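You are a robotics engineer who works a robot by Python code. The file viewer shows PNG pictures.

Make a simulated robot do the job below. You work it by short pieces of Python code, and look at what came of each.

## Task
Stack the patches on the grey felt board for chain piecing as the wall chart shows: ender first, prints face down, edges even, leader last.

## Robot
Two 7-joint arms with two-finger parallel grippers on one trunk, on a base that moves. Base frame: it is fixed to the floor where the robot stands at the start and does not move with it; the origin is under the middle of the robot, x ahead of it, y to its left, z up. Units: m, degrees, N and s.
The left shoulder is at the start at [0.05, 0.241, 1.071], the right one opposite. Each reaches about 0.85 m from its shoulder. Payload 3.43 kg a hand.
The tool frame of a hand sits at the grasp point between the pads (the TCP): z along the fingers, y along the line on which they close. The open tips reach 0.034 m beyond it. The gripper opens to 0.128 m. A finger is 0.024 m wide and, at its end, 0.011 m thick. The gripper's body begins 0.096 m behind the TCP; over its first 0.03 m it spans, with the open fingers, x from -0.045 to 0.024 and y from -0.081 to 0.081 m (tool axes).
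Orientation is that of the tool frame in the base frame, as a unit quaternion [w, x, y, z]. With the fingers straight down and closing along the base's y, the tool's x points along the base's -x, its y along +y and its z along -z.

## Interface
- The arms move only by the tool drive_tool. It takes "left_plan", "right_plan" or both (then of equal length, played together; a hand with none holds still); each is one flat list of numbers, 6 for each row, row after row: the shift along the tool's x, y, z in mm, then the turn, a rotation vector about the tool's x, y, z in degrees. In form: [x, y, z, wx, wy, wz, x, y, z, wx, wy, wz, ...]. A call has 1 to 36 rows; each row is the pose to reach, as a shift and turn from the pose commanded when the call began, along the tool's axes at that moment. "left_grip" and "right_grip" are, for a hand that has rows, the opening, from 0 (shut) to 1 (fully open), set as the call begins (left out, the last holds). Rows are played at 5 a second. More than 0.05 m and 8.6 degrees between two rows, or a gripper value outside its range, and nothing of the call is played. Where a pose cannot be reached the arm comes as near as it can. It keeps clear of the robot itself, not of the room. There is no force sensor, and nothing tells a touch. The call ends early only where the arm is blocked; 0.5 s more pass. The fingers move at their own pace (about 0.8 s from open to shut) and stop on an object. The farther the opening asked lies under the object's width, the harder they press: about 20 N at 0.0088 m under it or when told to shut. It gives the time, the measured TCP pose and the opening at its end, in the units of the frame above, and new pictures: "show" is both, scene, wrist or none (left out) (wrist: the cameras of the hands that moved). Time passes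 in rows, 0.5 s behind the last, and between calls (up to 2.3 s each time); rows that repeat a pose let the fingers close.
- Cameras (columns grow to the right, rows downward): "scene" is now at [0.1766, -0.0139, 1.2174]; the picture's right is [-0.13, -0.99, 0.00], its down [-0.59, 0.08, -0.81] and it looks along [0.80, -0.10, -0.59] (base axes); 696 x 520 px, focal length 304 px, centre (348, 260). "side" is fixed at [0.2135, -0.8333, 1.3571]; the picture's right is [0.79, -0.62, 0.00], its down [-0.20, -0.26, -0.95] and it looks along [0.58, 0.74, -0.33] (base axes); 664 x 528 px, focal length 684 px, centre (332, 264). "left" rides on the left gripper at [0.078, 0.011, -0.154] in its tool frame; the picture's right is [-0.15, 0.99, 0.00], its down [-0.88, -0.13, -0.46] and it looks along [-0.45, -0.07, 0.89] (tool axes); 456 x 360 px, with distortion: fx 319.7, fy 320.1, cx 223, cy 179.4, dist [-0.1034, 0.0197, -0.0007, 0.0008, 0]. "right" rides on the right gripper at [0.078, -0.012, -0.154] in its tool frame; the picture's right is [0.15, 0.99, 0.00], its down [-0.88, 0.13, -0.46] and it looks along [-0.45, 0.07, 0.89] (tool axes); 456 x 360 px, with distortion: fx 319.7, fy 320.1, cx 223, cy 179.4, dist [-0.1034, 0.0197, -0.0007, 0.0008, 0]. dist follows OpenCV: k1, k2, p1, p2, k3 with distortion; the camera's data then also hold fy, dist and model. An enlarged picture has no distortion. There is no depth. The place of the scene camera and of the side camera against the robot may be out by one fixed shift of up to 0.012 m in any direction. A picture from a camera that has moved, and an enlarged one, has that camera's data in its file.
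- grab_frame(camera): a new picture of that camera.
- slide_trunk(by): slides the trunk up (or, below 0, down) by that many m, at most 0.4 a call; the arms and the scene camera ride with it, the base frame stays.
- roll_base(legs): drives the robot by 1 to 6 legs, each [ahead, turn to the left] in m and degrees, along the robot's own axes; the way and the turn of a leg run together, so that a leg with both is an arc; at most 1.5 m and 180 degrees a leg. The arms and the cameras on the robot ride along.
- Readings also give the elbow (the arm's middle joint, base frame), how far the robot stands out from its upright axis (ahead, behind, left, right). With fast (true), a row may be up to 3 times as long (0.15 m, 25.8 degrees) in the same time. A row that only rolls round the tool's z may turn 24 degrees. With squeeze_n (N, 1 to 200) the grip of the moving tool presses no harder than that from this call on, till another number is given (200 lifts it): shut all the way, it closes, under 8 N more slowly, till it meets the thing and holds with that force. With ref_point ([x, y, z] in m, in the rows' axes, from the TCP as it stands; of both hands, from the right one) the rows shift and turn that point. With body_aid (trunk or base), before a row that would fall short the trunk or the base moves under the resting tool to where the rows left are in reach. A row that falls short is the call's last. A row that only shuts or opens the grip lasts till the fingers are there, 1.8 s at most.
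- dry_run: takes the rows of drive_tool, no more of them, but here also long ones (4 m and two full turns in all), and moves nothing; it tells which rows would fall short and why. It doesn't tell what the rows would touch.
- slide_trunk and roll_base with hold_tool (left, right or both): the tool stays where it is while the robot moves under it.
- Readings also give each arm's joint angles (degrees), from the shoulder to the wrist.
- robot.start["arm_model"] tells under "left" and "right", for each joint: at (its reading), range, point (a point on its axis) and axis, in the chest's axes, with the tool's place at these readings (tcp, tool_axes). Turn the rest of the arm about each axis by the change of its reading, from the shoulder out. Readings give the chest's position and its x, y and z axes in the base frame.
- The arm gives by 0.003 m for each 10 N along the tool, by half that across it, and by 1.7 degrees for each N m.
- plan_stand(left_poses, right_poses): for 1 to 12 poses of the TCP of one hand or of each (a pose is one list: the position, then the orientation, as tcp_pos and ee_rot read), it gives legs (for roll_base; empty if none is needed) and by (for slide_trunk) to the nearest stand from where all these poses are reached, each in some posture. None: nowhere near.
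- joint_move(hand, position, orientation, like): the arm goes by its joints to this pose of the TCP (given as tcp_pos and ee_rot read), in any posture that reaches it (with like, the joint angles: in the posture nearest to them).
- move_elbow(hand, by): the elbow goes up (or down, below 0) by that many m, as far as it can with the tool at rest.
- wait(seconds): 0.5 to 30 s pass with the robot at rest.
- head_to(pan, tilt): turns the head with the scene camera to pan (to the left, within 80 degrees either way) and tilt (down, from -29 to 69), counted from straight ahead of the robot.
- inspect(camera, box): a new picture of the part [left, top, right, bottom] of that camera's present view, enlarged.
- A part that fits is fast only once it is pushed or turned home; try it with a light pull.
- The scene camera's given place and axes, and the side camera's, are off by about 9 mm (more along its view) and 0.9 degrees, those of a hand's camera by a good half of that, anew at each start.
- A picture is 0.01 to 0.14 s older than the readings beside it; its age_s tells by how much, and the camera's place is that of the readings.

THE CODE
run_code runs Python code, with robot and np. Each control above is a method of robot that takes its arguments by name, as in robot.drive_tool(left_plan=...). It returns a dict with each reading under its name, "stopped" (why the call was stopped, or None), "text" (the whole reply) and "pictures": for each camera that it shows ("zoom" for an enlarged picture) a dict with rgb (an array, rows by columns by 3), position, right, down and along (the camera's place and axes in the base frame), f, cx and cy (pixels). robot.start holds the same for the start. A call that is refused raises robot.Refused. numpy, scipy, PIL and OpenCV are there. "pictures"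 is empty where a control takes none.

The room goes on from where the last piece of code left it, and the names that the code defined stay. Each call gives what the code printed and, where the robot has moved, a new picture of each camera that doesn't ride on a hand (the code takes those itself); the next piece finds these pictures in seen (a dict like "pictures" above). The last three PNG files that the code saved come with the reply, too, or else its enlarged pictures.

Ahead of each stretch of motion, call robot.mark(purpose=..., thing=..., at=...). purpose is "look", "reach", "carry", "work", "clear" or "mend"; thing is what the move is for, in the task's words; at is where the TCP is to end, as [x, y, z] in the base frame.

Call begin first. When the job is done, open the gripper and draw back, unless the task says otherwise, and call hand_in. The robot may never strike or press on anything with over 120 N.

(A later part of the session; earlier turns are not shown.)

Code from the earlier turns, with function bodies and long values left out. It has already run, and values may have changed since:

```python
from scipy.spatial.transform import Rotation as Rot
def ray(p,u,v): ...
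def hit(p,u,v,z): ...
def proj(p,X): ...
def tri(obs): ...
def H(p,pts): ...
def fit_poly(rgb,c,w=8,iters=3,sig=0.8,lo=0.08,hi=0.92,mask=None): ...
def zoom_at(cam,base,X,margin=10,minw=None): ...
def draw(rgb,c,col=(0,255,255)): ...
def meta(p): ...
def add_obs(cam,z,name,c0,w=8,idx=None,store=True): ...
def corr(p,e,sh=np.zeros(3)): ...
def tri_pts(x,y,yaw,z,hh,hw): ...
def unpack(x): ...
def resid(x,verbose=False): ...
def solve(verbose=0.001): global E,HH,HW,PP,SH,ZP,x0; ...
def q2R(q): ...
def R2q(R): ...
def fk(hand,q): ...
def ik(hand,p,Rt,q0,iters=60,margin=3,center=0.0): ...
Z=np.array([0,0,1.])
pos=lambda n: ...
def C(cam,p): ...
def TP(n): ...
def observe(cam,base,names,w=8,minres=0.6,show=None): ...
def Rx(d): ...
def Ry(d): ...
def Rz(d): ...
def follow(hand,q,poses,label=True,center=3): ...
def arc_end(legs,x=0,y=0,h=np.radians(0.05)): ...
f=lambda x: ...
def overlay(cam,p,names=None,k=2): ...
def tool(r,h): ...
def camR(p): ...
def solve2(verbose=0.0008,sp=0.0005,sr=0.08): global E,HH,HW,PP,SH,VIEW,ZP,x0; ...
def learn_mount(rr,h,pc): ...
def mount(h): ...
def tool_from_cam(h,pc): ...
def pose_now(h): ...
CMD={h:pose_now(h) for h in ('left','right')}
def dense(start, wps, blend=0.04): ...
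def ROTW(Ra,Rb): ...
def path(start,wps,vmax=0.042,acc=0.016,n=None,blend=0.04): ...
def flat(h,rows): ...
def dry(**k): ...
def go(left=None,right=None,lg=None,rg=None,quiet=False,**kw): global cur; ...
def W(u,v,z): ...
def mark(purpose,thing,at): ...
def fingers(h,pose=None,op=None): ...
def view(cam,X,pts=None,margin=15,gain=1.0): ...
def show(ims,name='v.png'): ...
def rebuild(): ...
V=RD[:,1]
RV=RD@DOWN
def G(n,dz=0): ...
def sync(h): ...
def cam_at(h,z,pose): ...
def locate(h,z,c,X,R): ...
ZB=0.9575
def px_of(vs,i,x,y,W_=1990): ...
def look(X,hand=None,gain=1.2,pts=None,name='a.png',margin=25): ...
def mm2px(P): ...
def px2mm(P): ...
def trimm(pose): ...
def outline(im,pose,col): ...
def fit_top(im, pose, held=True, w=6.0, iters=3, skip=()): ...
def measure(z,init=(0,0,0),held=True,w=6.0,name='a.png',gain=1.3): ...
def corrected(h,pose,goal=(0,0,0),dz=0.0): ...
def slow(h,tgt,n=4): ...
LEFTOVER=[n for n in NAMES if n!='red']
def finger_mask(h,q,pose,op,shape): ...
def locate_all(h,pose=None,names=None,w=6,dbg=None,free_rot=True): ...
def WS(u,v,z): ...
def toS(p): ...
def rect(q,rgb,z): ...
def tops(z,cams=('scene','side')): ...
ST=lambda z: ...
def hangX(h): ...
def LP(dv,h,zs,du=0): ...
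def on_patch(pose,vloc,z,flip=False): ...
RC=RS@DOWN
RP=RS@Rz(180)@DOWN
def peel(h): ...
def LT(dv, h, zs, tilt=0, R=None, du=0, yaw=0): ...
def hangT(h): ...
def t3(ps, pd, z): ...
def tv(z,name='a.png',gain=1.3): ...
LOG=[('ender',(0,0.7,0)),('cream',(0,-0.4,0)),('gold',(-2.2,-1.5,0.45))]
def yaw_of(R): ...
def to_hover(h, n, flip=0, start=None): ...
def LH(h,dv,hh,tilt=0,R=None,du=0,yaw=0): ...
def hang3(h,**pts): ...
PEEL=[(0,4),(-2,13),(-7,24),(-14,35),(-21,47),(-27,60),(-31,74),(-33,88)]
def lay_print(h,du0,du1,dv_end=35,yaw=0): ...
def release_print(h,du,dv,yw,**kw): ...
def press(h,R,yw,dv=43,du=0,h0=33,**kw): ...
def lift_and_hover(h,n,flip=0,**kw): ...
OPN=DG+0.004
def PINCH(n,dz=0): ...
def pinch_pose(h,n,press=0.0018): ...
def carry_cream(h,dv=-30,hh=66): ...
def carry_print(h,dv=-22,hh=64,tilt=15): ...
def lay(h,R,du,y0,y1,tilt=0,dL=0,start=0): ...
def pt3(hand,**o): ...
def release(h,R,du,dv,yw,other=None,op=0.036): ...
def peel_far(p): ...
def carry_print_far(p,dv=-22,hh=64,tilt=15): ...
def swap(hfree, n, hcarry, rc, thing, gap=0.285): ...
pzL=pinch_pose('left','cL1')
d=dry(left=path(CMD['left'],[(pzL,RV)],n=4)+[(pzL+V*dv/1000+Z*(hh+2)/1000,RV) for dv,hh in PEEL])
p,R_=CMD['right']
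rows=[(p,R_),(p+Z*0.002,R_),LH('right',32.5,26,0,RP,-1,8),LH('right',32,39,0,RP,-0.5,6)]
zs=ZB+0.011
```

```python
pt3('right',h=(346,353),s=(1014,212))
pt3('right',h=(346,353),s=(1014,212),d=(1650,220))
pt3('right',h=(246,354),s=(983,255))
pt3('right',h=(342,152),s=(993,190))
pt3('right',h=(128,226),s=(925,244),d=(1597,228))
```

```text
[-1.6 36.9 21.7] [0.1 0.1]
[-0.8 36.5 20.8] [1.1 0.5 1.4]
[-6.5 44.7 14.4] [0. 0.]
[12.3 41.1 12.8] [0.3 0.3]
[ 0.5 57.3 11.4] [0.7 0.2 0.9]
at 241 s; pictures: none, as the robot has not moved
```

```python
mark('work','blue print: smooth its point flat',LH('right',45,-1,0,RP,0,3)[0])
rows=[LH('right',a,b,0,RP,c,y) for a,b,c,y in ((27,39,0,5),(23,37,0,4),(21,32,0,3),(20.5,23,0,3),(21,15,0,3),(23,11.5,0,3),(27,12,0,3),(31,14.5,0,3),(35,16.5,0,3),(39,15.5,0,3))]
go(right=rows,left=[(pzL,RV)],rg=0.0,lg=0.0)
LEFTOVER.remove('cL1')
tv(zs,'b.png',gain=1.6)
vs=look(np.array([WS(0,0.06,zs),WS(0,0.04,zs+0.028),WS(-0.02,0.025,zs),WS(0.02,0.025,zs)]),'right',margin=12,name='c.png',gain=1.7)
```

```text
left t 243.1 pos uv [0.6626 0.3048 0.9858] err mm [ 1.2 -2.7  3.4] deg [-0.4  -0.29  0.03] open 0.002 q [124.9, 82.3, -124.1, 124.2, 94.1, -87.5, 42.7] elb z 1.228
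right t 243.1 pos uv [ 0.7065 -0.0272  1.0186] err mm [1.6 1.  1.1] deg [ 0.14 -0.12  0.13] open 0.0001 q [106.6, 7.2, -100.0, 92.8, -73.9, 81.6, 71.1] elb z 1.291
at 243 s; pictures: scene, side, b.png, c.png
```

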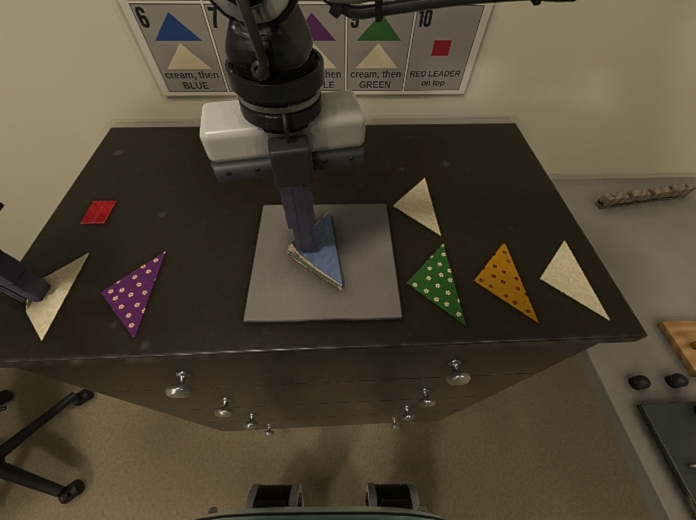

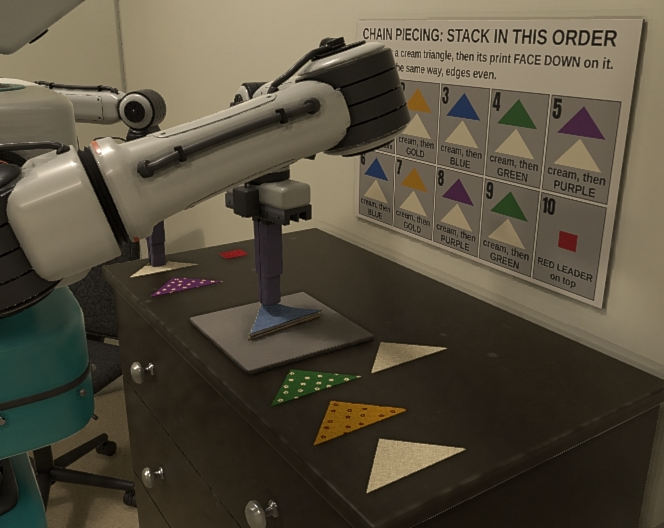

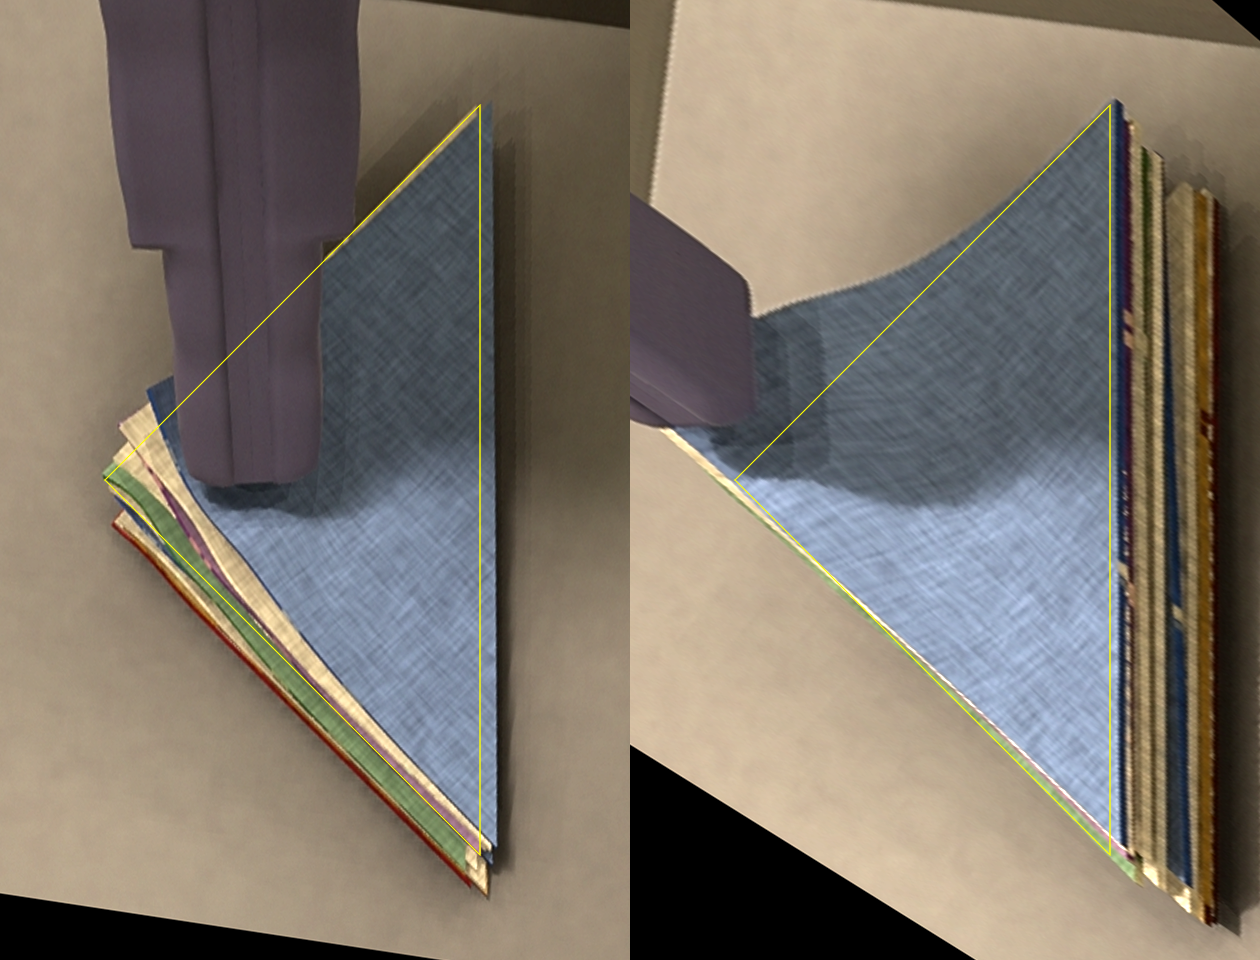

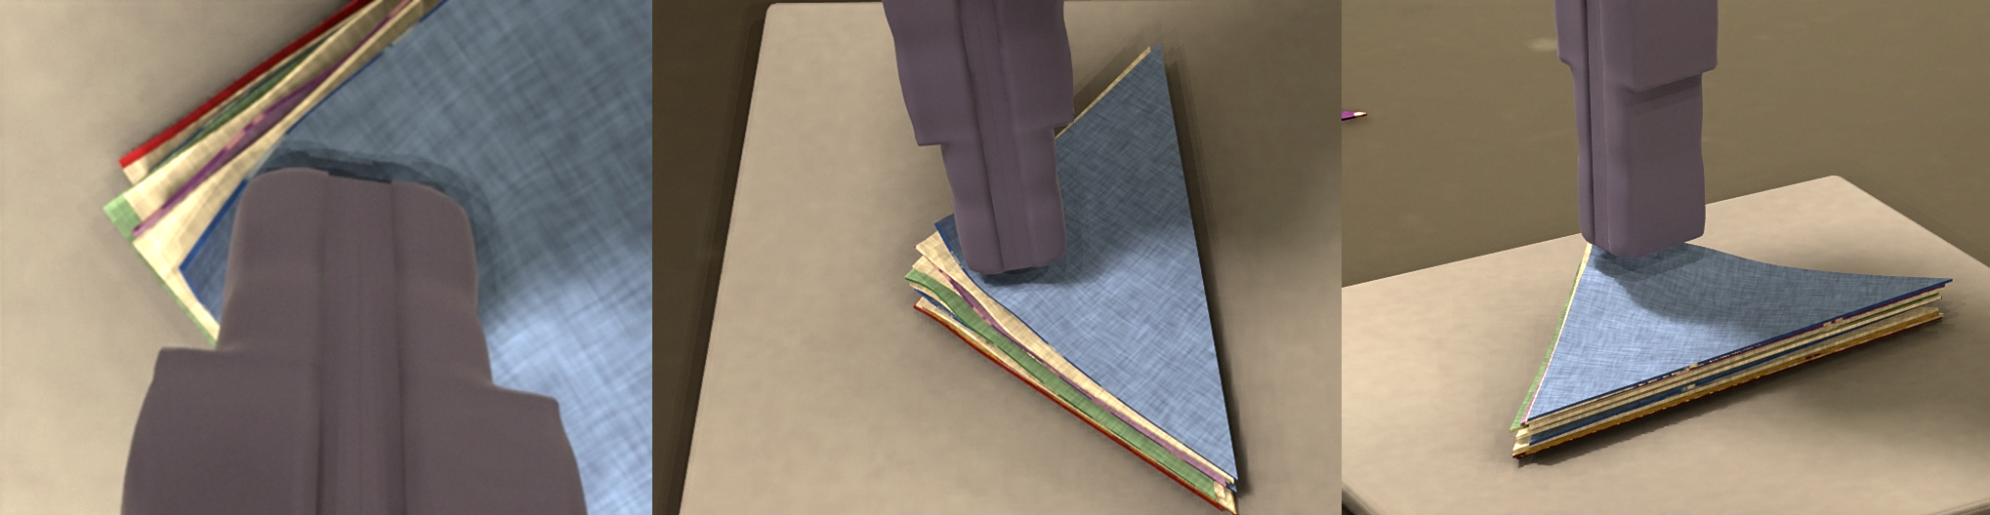

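```python
rows=[LH('right',a,b,0,RP,c,y) for a,b,c,y in ((42,12,0,3),(44.2,7,0,3),(45.3,2.5,0,3),(45.6,-1.0,0,3))]
go(right=rows)
m=measure(zs+0.001,(0.5,-0.5,0.7),w=4,gain=1.6)
```

```text
right t 245.0 pos uv [ 0.7058 -0.0224  1.0018] err mm [ 1.6 -0.8  0.8] deg [ 0.17 -0.04  0.15] open 0.0001 q [105.0, 6.0, -101.1, 92.4, -75.3, 80.0, 71.8] elb z 1.2838
scene u,v,yaw [ 1.6  -0.48  0.19] inliers [0.97, 1.0, 1.0]
side u,v,yaw [ 1.66 -0.56  0.75] inliers [0.94, 1.0, 0.67]
at 245 s; pictures: scene, side, a.png
```

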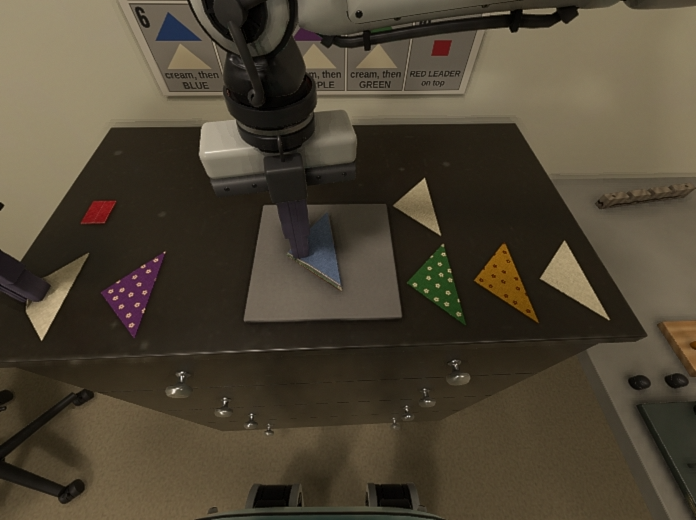

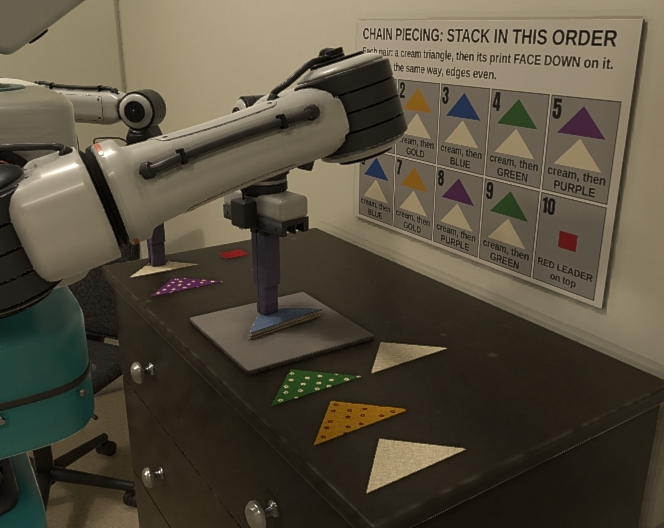

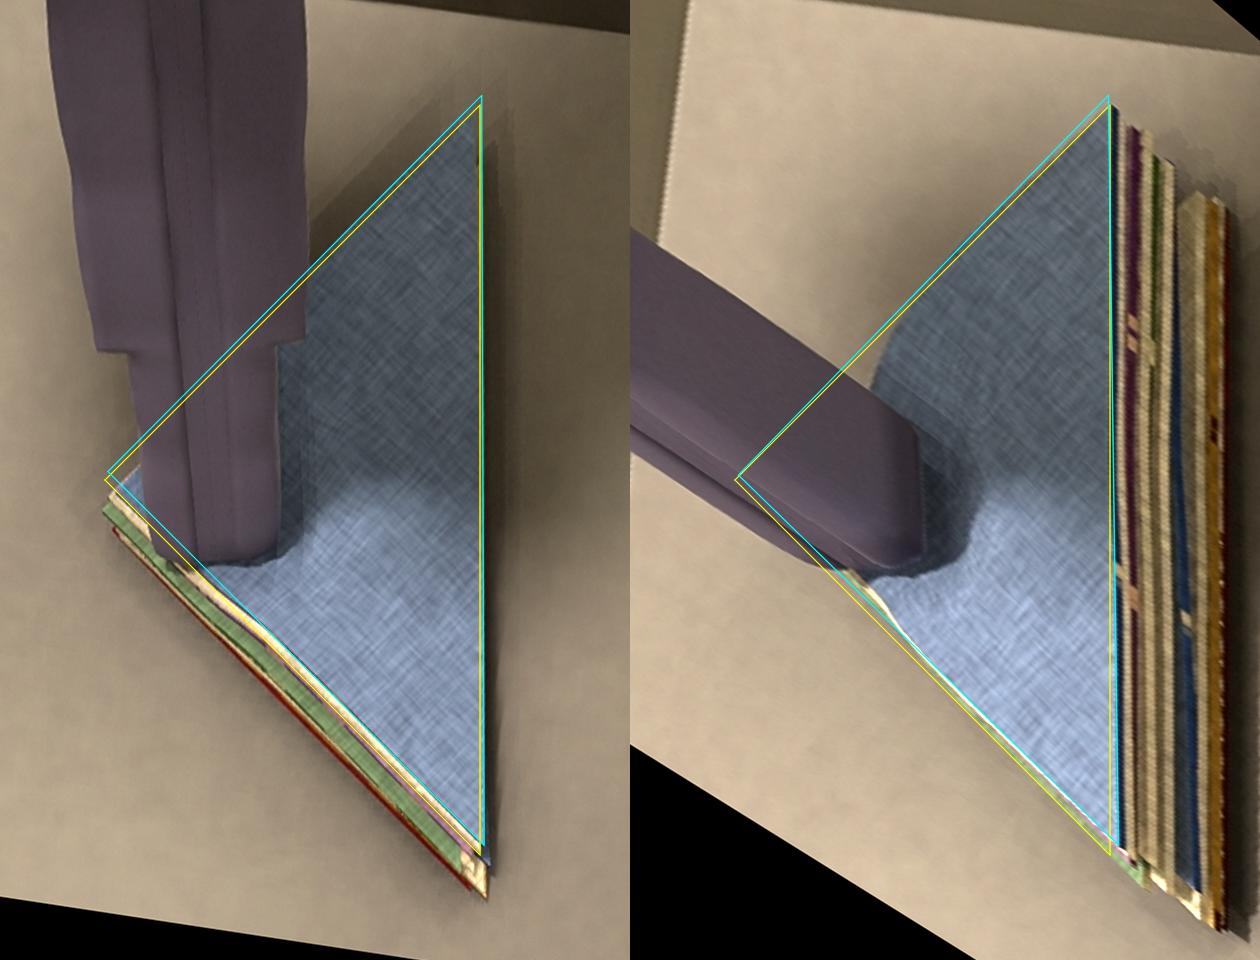

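```python
LOG.append(('blue',(1.3,-0.5,0.4)))
def to_park(tgt,flip):
    def f(start):
        p,R=start; up=np.r_[p[:2],max(p[2],zs+0.034+0.045)]; q=tgt+Z*0.03
        return path((p,R),[(up+(q-up)*0.12+Z*0.008,Rz(-flip*0.88)@RV,0.03),((up+q)/2+Z*0.012,Rz(-flip*0.5)@RV,0.03),(q+Z*0.005+V*0.01,Rz(-8 if flip else 0)@RV,0.04),(tgt,RV)],vmax=0.046,acc=0.02)
    return f
def flip_of(h):
    f=np.degrees(Rot.from_matrix(RV@CMD[h][1].T).as_rotvec()[2]); return f%360 if abs(f)>90 else 0
park=PINCH('goldR',0.035)-V*0.05
rc=carry_cream('left',dv=-24,hh=64)
first,rf,a=swap('right',to_park(park,flip_of('right')),'left',rc,'')
a=[CMD['left']]*max(0,len(rf)+1-len(rc))+rc; print(len(a))
d=dry(right=first+rf,left=[CMD['left']]*2+a); assert 'every row' in d['text']
mark('carry','cream triangle of pair 7',rc[-1][0])
go(right=first,quiet=True)
go(right=rf,left=a,rg=OPN)
tv(zs,'b.png',gain=1.6)
vs=look(hangT('left'),'left',margin=10)
```

```text
flip 170.56 pad 3 rows 24 24 min gap 0.227 end gap 0.229
25
every row is in reach
left t 251.8 pos uv [ 0.7133 -0.0899  1.0661] err mm [ 2.1 -1.2 -1.9] deg [0.04 0.03 0.06] open 0.002 q [119.7, 6.0, -107.3, 89.3, 120.4, -78.2, 84.4] elb z 1.3551
right t 251.8 pos uv [ 0.6633 -0.3122  1.018 ] err mm [ 2.1  0.3 -0.6] deg [-0.05  0.13 -0.29] open 0.0309 q [97.2, 62.1, -88.4, 123.2, -82.8, 94.9, -120.6] elb z 1.2276
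at 252 s; pictures: scene, side, b.png, a.png
```

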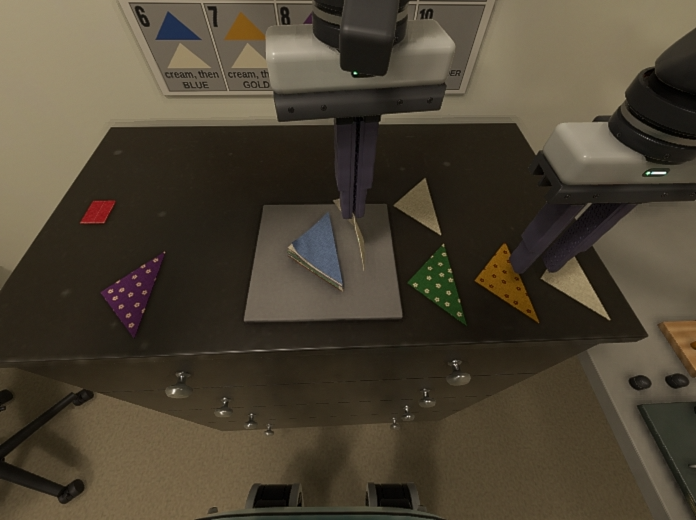

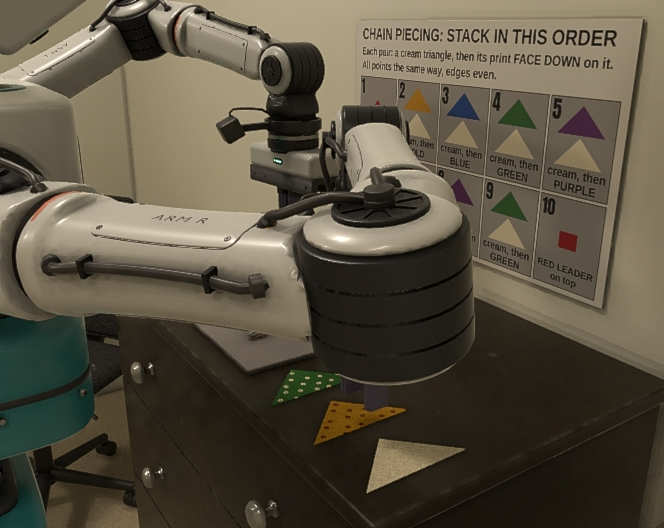

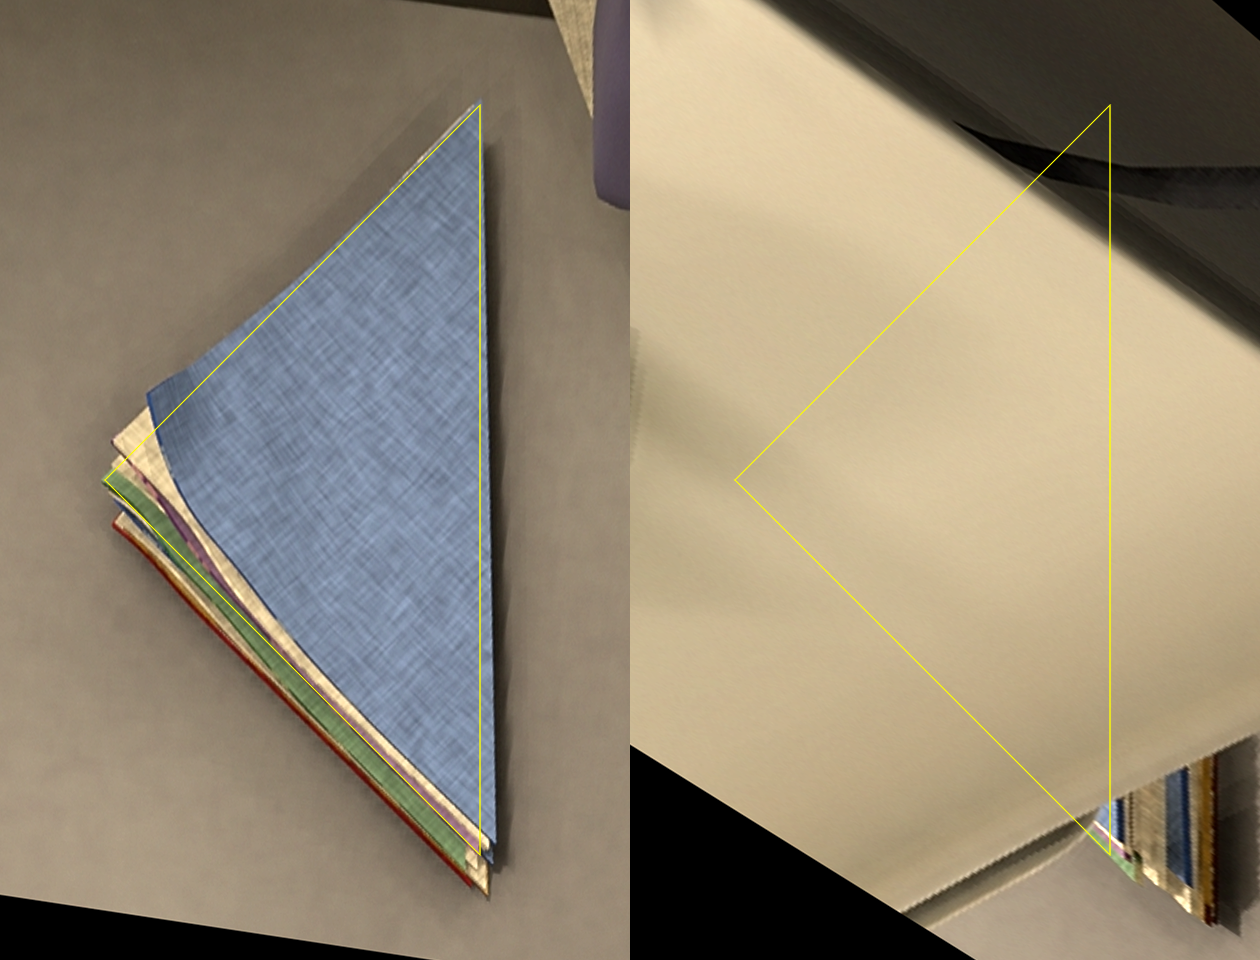

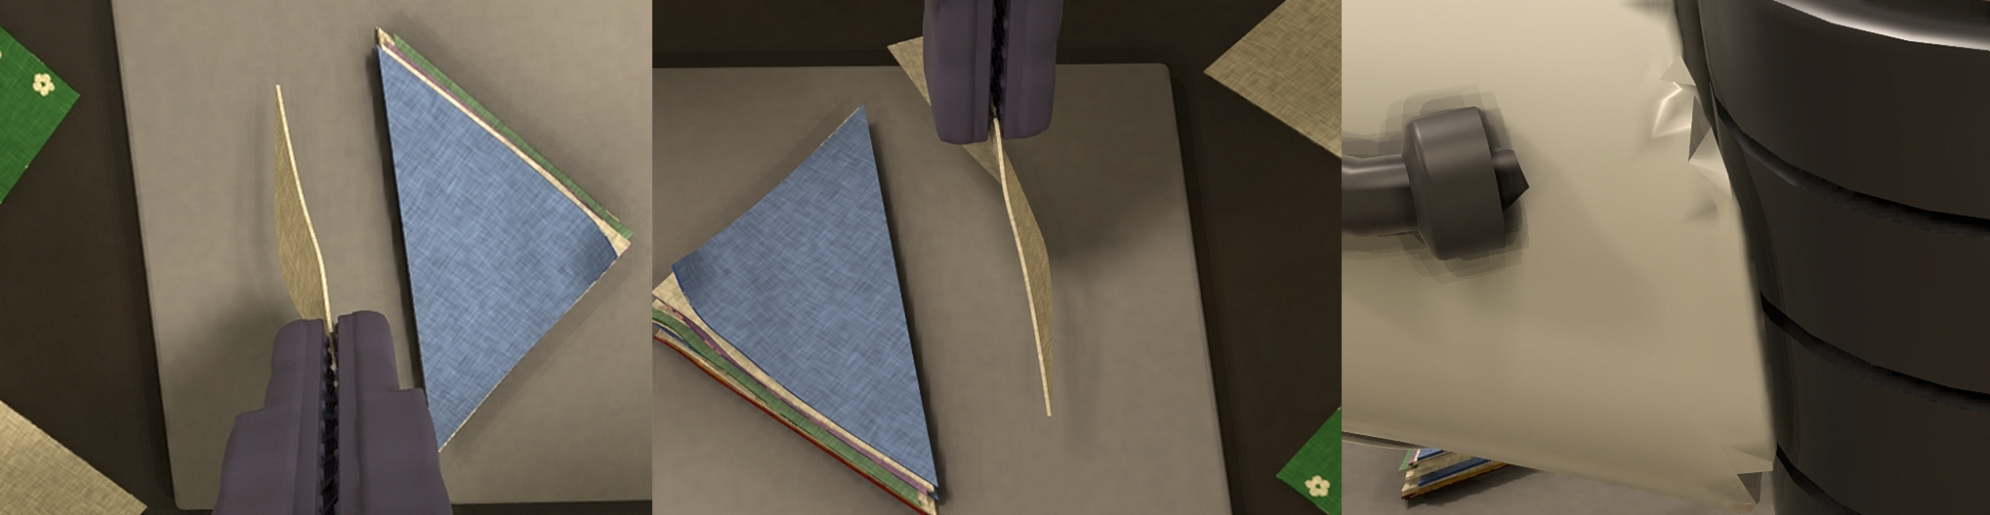

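```python
hang3('left',near={'s':(1049,415),'h':(278,86)},far={'s':(888,46)})
pt3('left',s=(673,265),h=(617,258))
seq=((-24.5,55),(-24,45),(-22,37),(-16,33),(-9,31),(-2,28),(6,24),(13,20),(19,17),(23,15))
mark('carry','cream triangle of pair 7',LH('left',31,14,0,RC)[0])
rows=[LH('left',dv,hh,0,RC,0.0,-min(1,i/3)) for i,(dv,hh) in enumerate(seq)]
d=dry(left=rows); assert 'every row' in d['text']
go(left=rows)
tv(zs+0.001,gain=1.3); vs=look(ST(zs),'left',name='b.png')
```

```text
near [-57.6  -5.6 -43.3] dist 72 res [1. 1.]
far [([4.0, 23.0, 16.0], 28), ([11.0, 22.0, 9.0], 26), ([18.0, 21.0, 2.0], 28), ([25.0, 21.0, -5.0], 33), ([33.0, 20.0, -12.0], 40), ([40.0, 19.0, -19.0], 48), ([47.0, 18.0, -26.0], 57), ([54.0, 17.0, -33.0], 66)]
[ 0.8 53.1 16.7] [0.6 0.6]
every row is in reach
left t 254.1 pos uv [ 0.7061 -0.0431  1.0184] err mm [ 0.2 -1.1 -0.6] deg [-0.01 -0.09  0.09] open 0.002 q [117.4, 13.5, -112.1, 100.5, 114.7, -71.8, 85.6] elb z 1.339
at 254 s; pictures: scene, side, a.png, b.png
```

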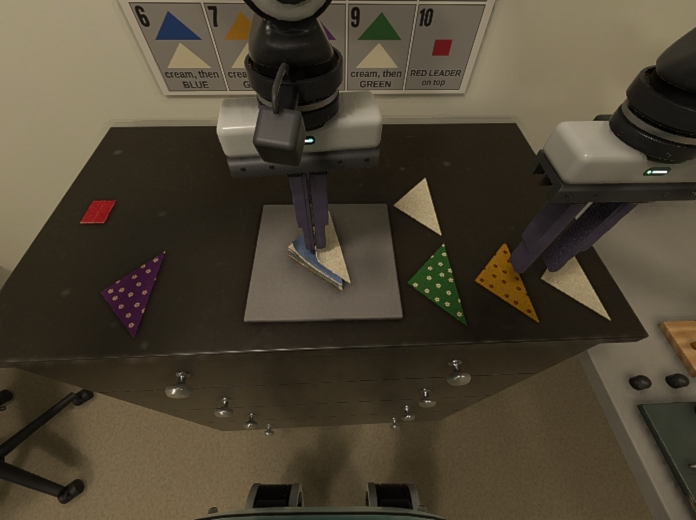

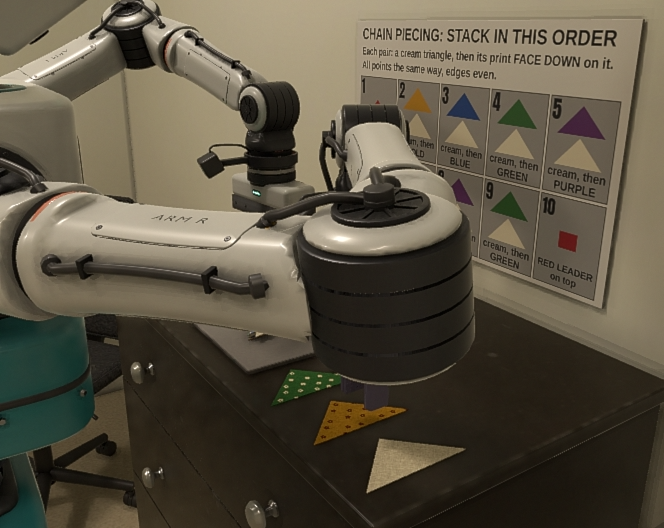

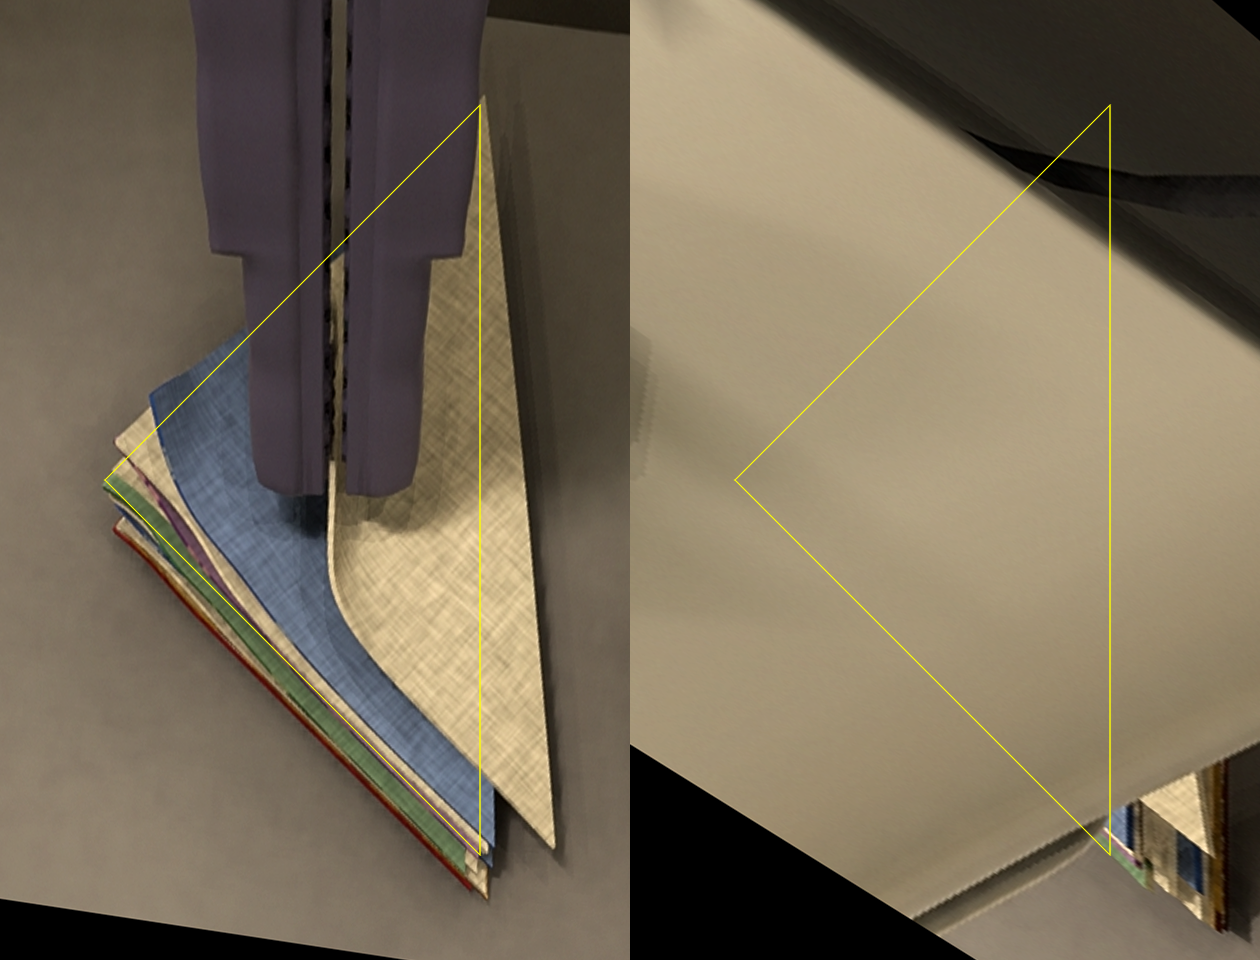

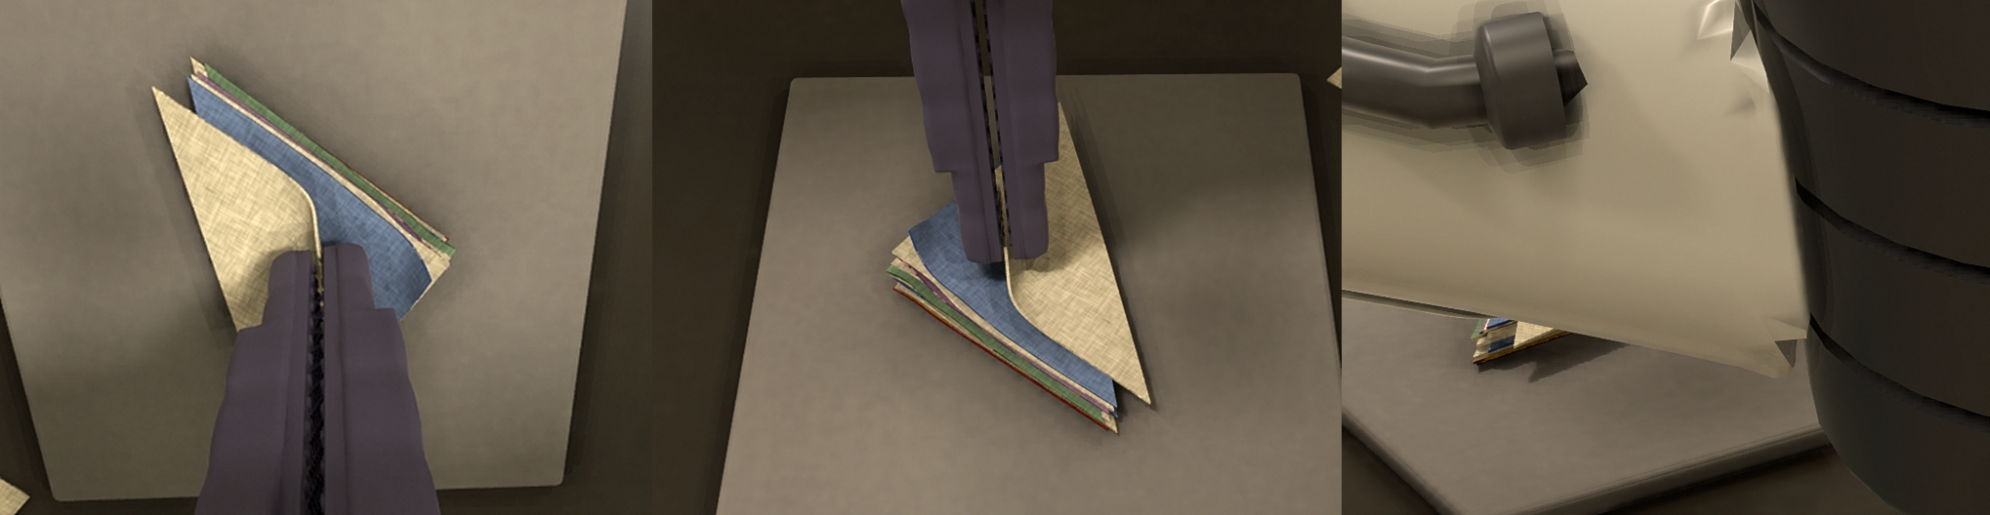

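```python
rows=[LH('left',dv,hh,0,RC,du,y) for dv,hh,du,y in ((23.5,14.3,0.4,-5),(24.7,13.7,0.9,-9),(26.5,13.5,1.2,-11),(28.2,13.5,1.2,-12),(29,13.5,1.2,-12))]
rr=path(CMD['right'],[(PINCH('goldR',0.022)-V*0.008,RV,0.02),(PINCH('goldR',0.010),RV)],n=5); print(len(rr))
d=dry(left=rows,right=rr); assert 'every row' in d['text']
go(left=rows,right=rr)
tv(zs+0.001,gain=1.3)
pzR=pinch_pose('right','goldR')
```

```text
5
every row is in reach
left t 255.5 pos uv [ 0.709  -0.0387  1.016 ] err mm [ 2.6 -2.8 -1.5] deg [-0.06 -0.09  0.16] open 0.002 q [115.8, 14.9, -110.8, 100.9, 113.0, -73.1, 74.9] elb z 1.3322
right t 255.5 pos uv [ 0.6627 -0.2631  0.994 ] err mm [ 1.6 -0.6  0.4] deg [-0.1   0.12 -0.31] open 0.0309 q [93.9, 53.5, -89.6, 123.9, -86.0, 91.8, -111.6] elb z 1.2191
right true-cmd mm [1.   0.07 0.59] deg [ 0.    0.02 -0.28] n 169 med px 0.15
at 255 s; pictures: scene, side, a.png
```

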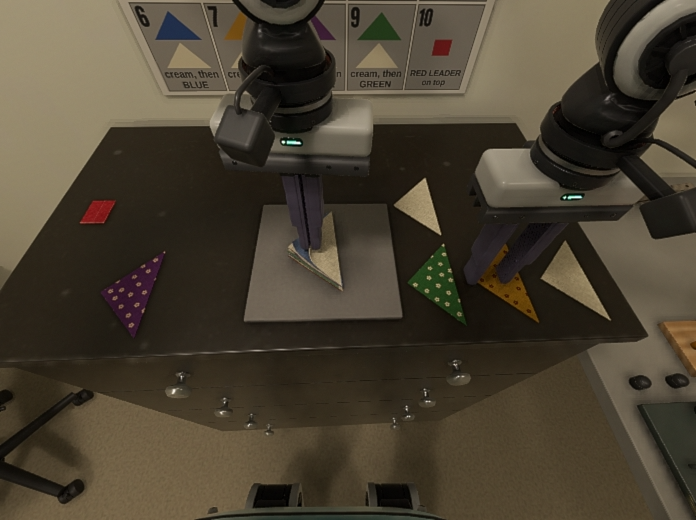

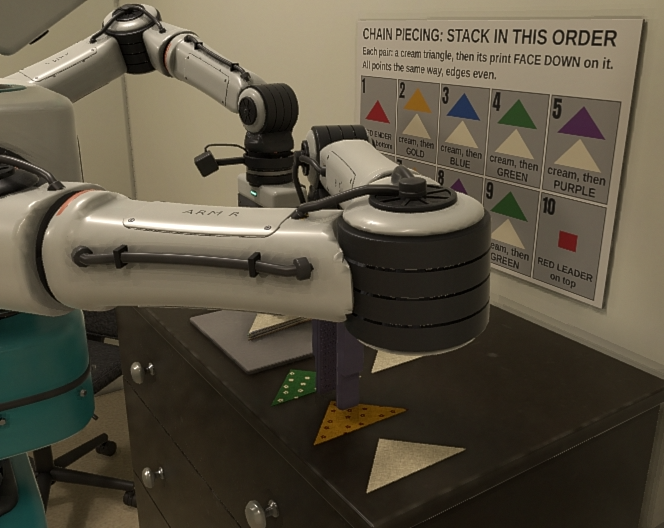

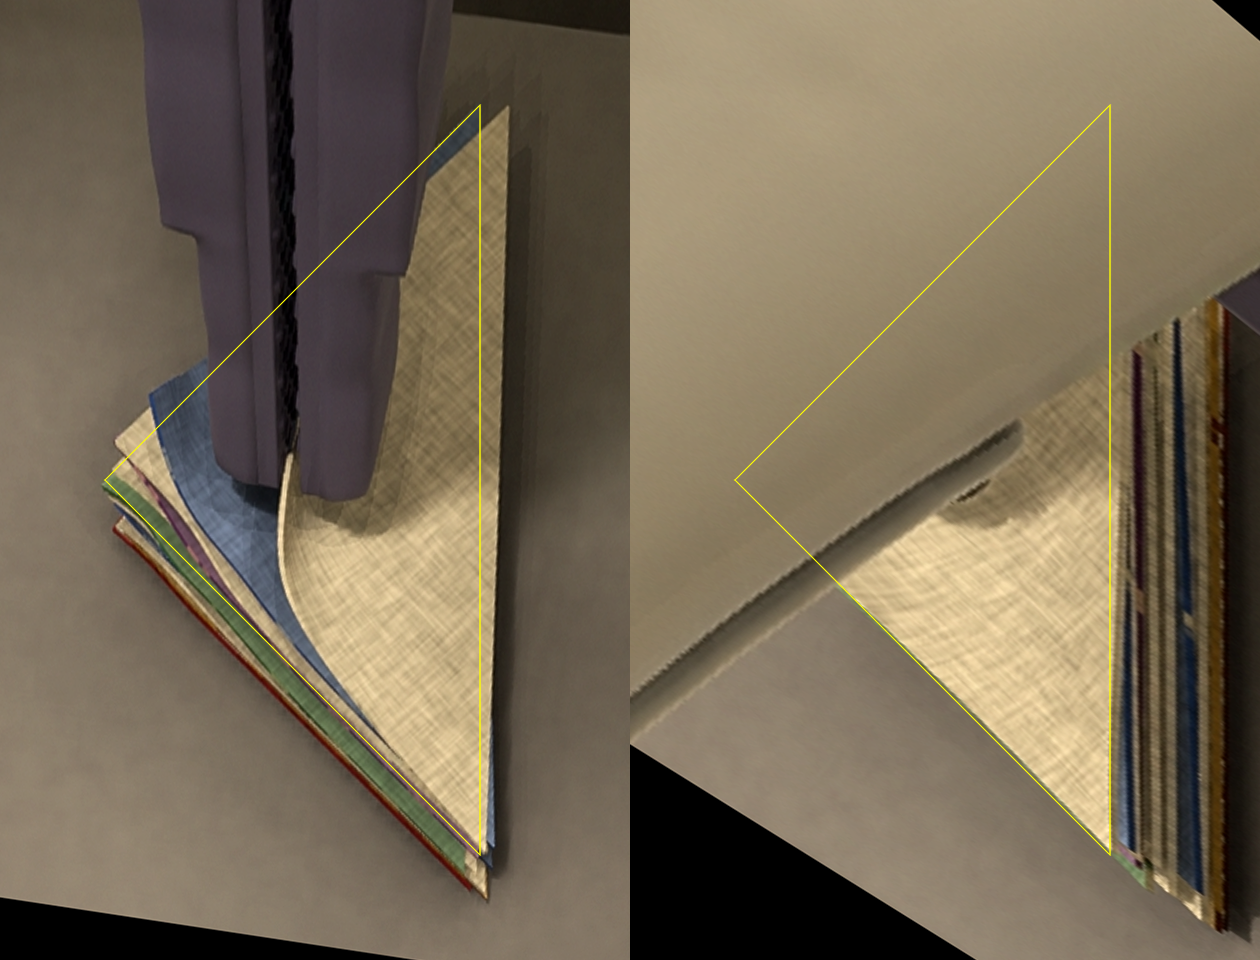

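```python
go(left=[LH('left',30.1,13.5,0,RC,0.9,-10),LH('left',30.9,13.5,0,RC,0.7,-8.5)])
tv(zs+0.001,gain=1.3)
```

```text
left t 256.1 pos uv [ 0.7073 -0.0347  1.0159] err mm [ 1.6 -0.6 -1.6] deg [ 0.07  0.03 -0.08] open 0.002 q [116.1, 15.2, -111.1, 101.4, 113.1, -72.8, 78.1] elb z 1.3326
at 256 s; pictures: scene, side, a.png
```

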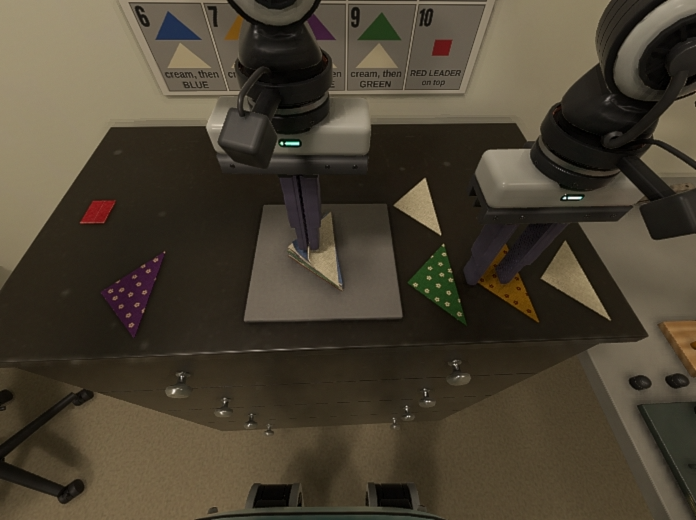

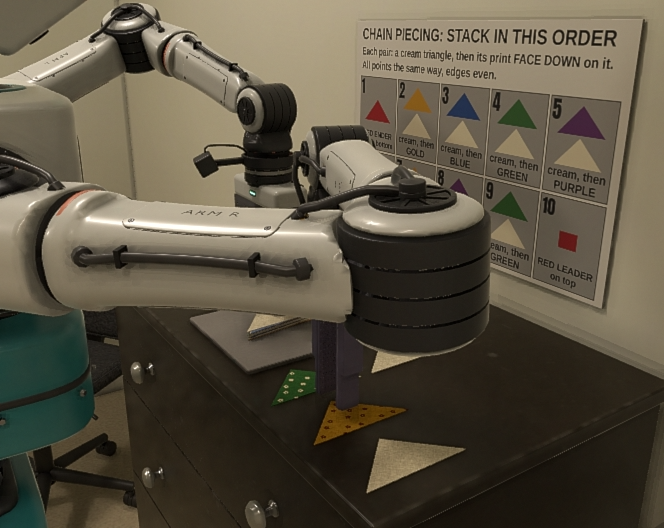

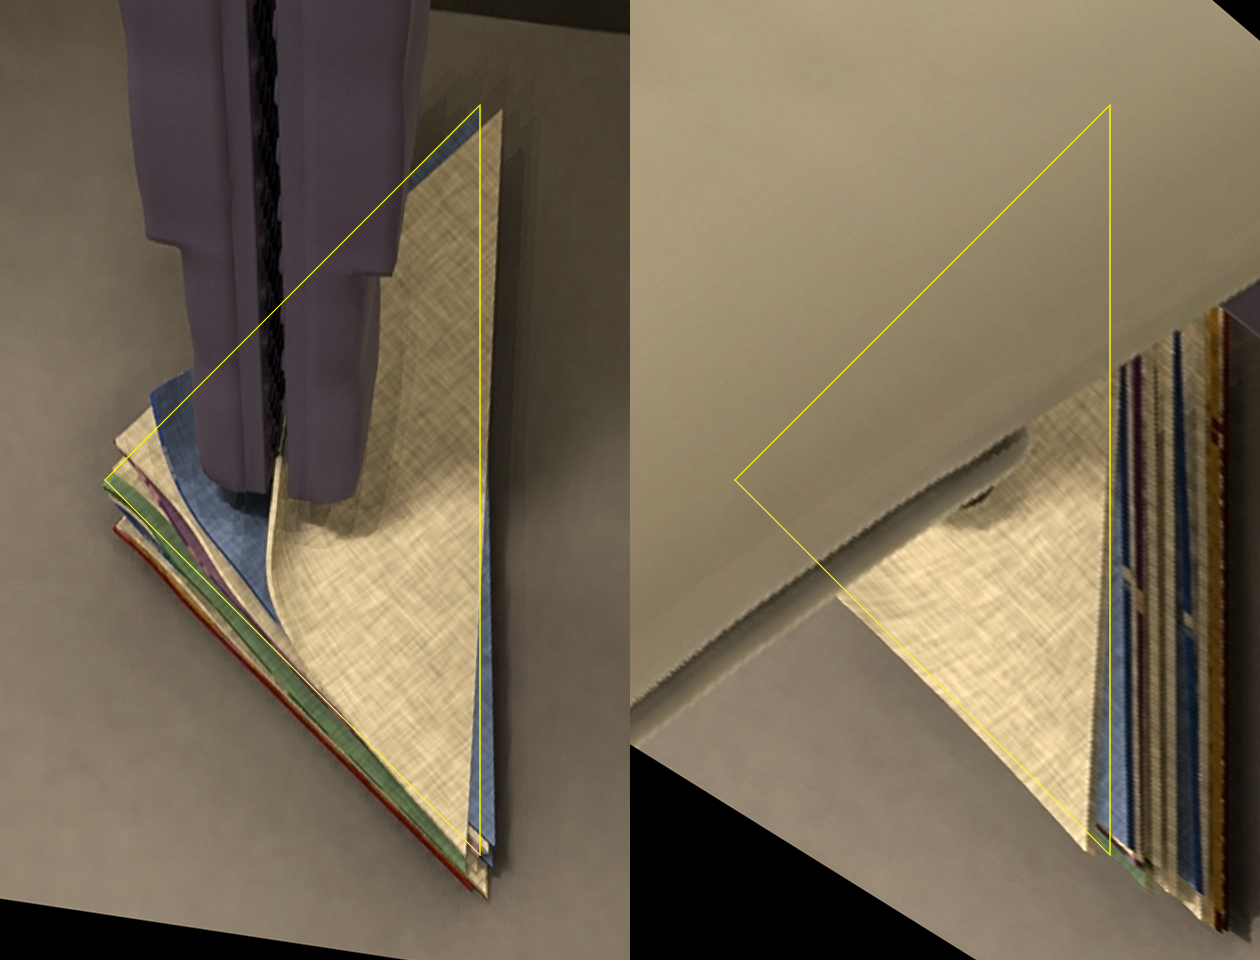

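```python
go(left=[LH('left',30.8,13.5,0,RC,0.1,-4),LH('left',30.7,13.5,0,RC,-0.6,0)])
tv(zs+0.001,gain=1.3)
```

```text
left t 256.9 pos uv [ 0.7059 -0.0352  1.0159] err mm [ 1.5 -0.8 -1.6] deg [-0.02  0.07  0.18] open 0.002 q [117.7, 14.6, -112.7, 101.8, 114.4, -71.2, 86.6] elb z 1.343
at 257 s; pictures: scene, side, a.png
```

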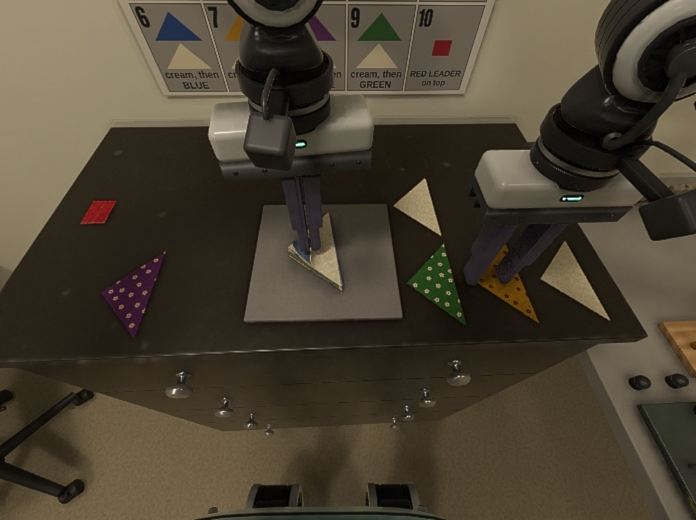

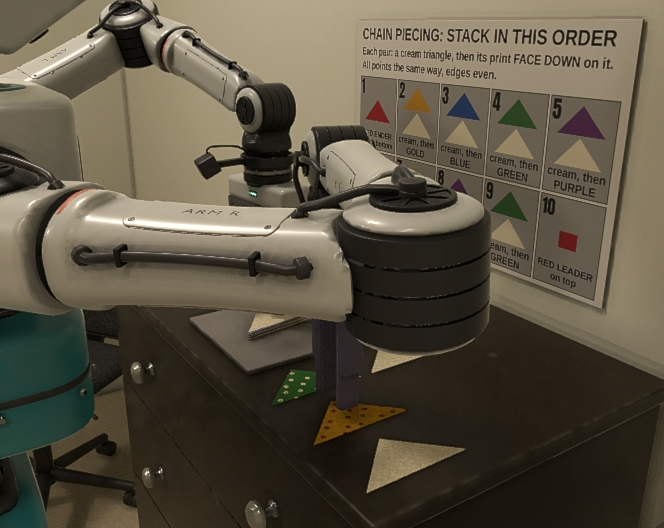

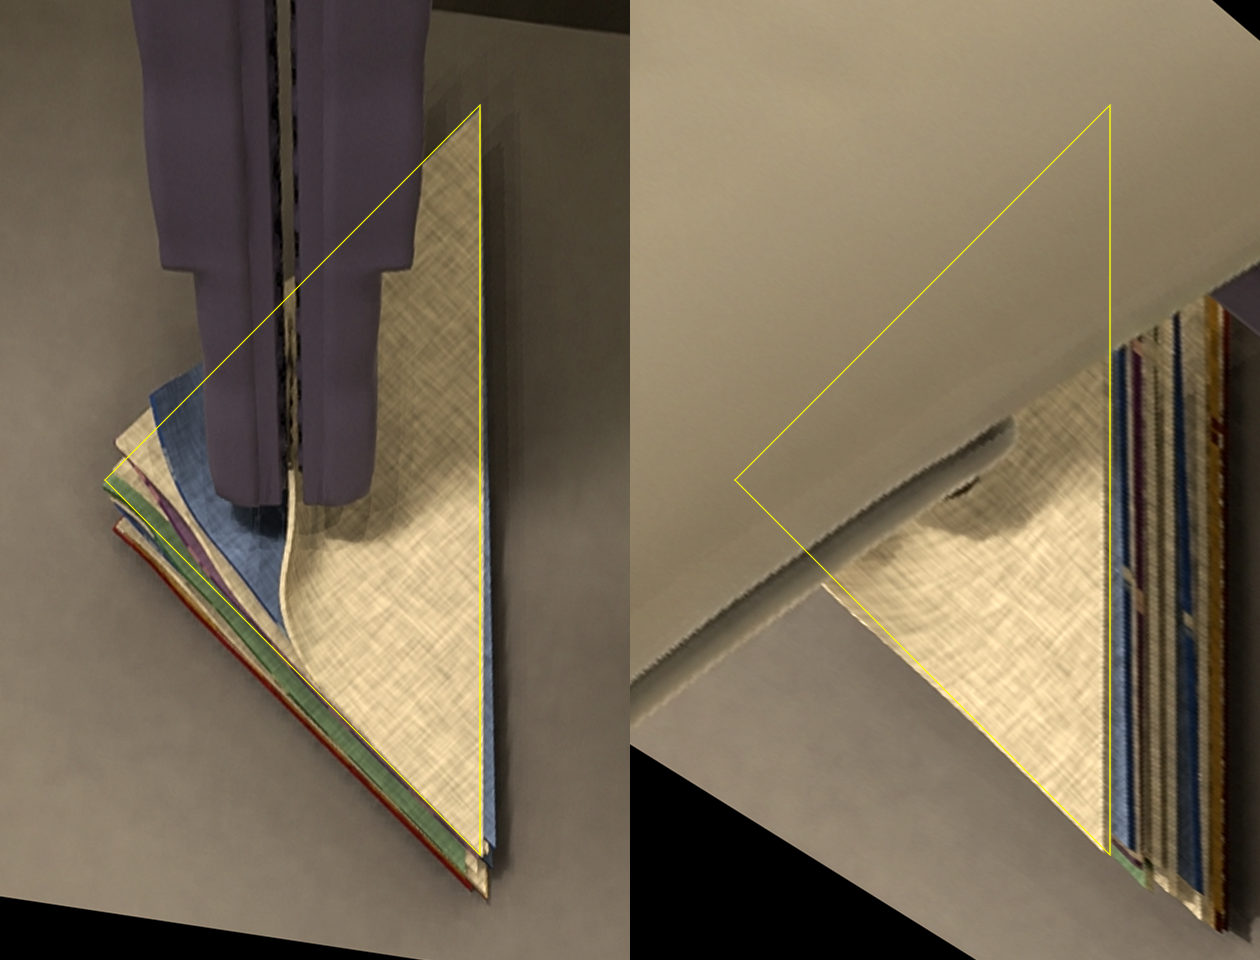

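```python
d=dry(right=path(CMD['right'],[(pzR,RV)],n=4)+[(pzR+V*dv/1000+Z*(hh+2)/1000,RV) for dv,hh in PEEL[:5]]); assert 'every row' in d['text']
mark('clear','cream triangle of pair 7',LH('left',35,41,0,RC)[0])
release('left',RC,-0.6,30.7,0,other=pzR,op=0.032)
zs=ZB+0.012
tv(zs,'b.png'); vs=look(ST(zs),'left')
```

```text
every row is in reach
left t 258.2 pos uv [ 0.7048 -0.031   1.044 ] err mm [ 0.9 -1.6 -1. ] deg [-0.04 -0.11  0.14] open 0.0319 q [119.8, 16.3, -110.5, 101.6, 116.6, -74.5, 85.4] elb z 1.3504
right t 258.2 pos uv [ 0.663  -0.2621  0.9855] err mm [2.8 0.4 4.3] deg [-0.44 -0.3  -0.22] open 0.031 q [92.7, 53.4, -90.2, 124.2, -87.8, 91.0, -111.3] elb z 1.2153
at 258 s; pictures: scene, side, b.png, a.png
```

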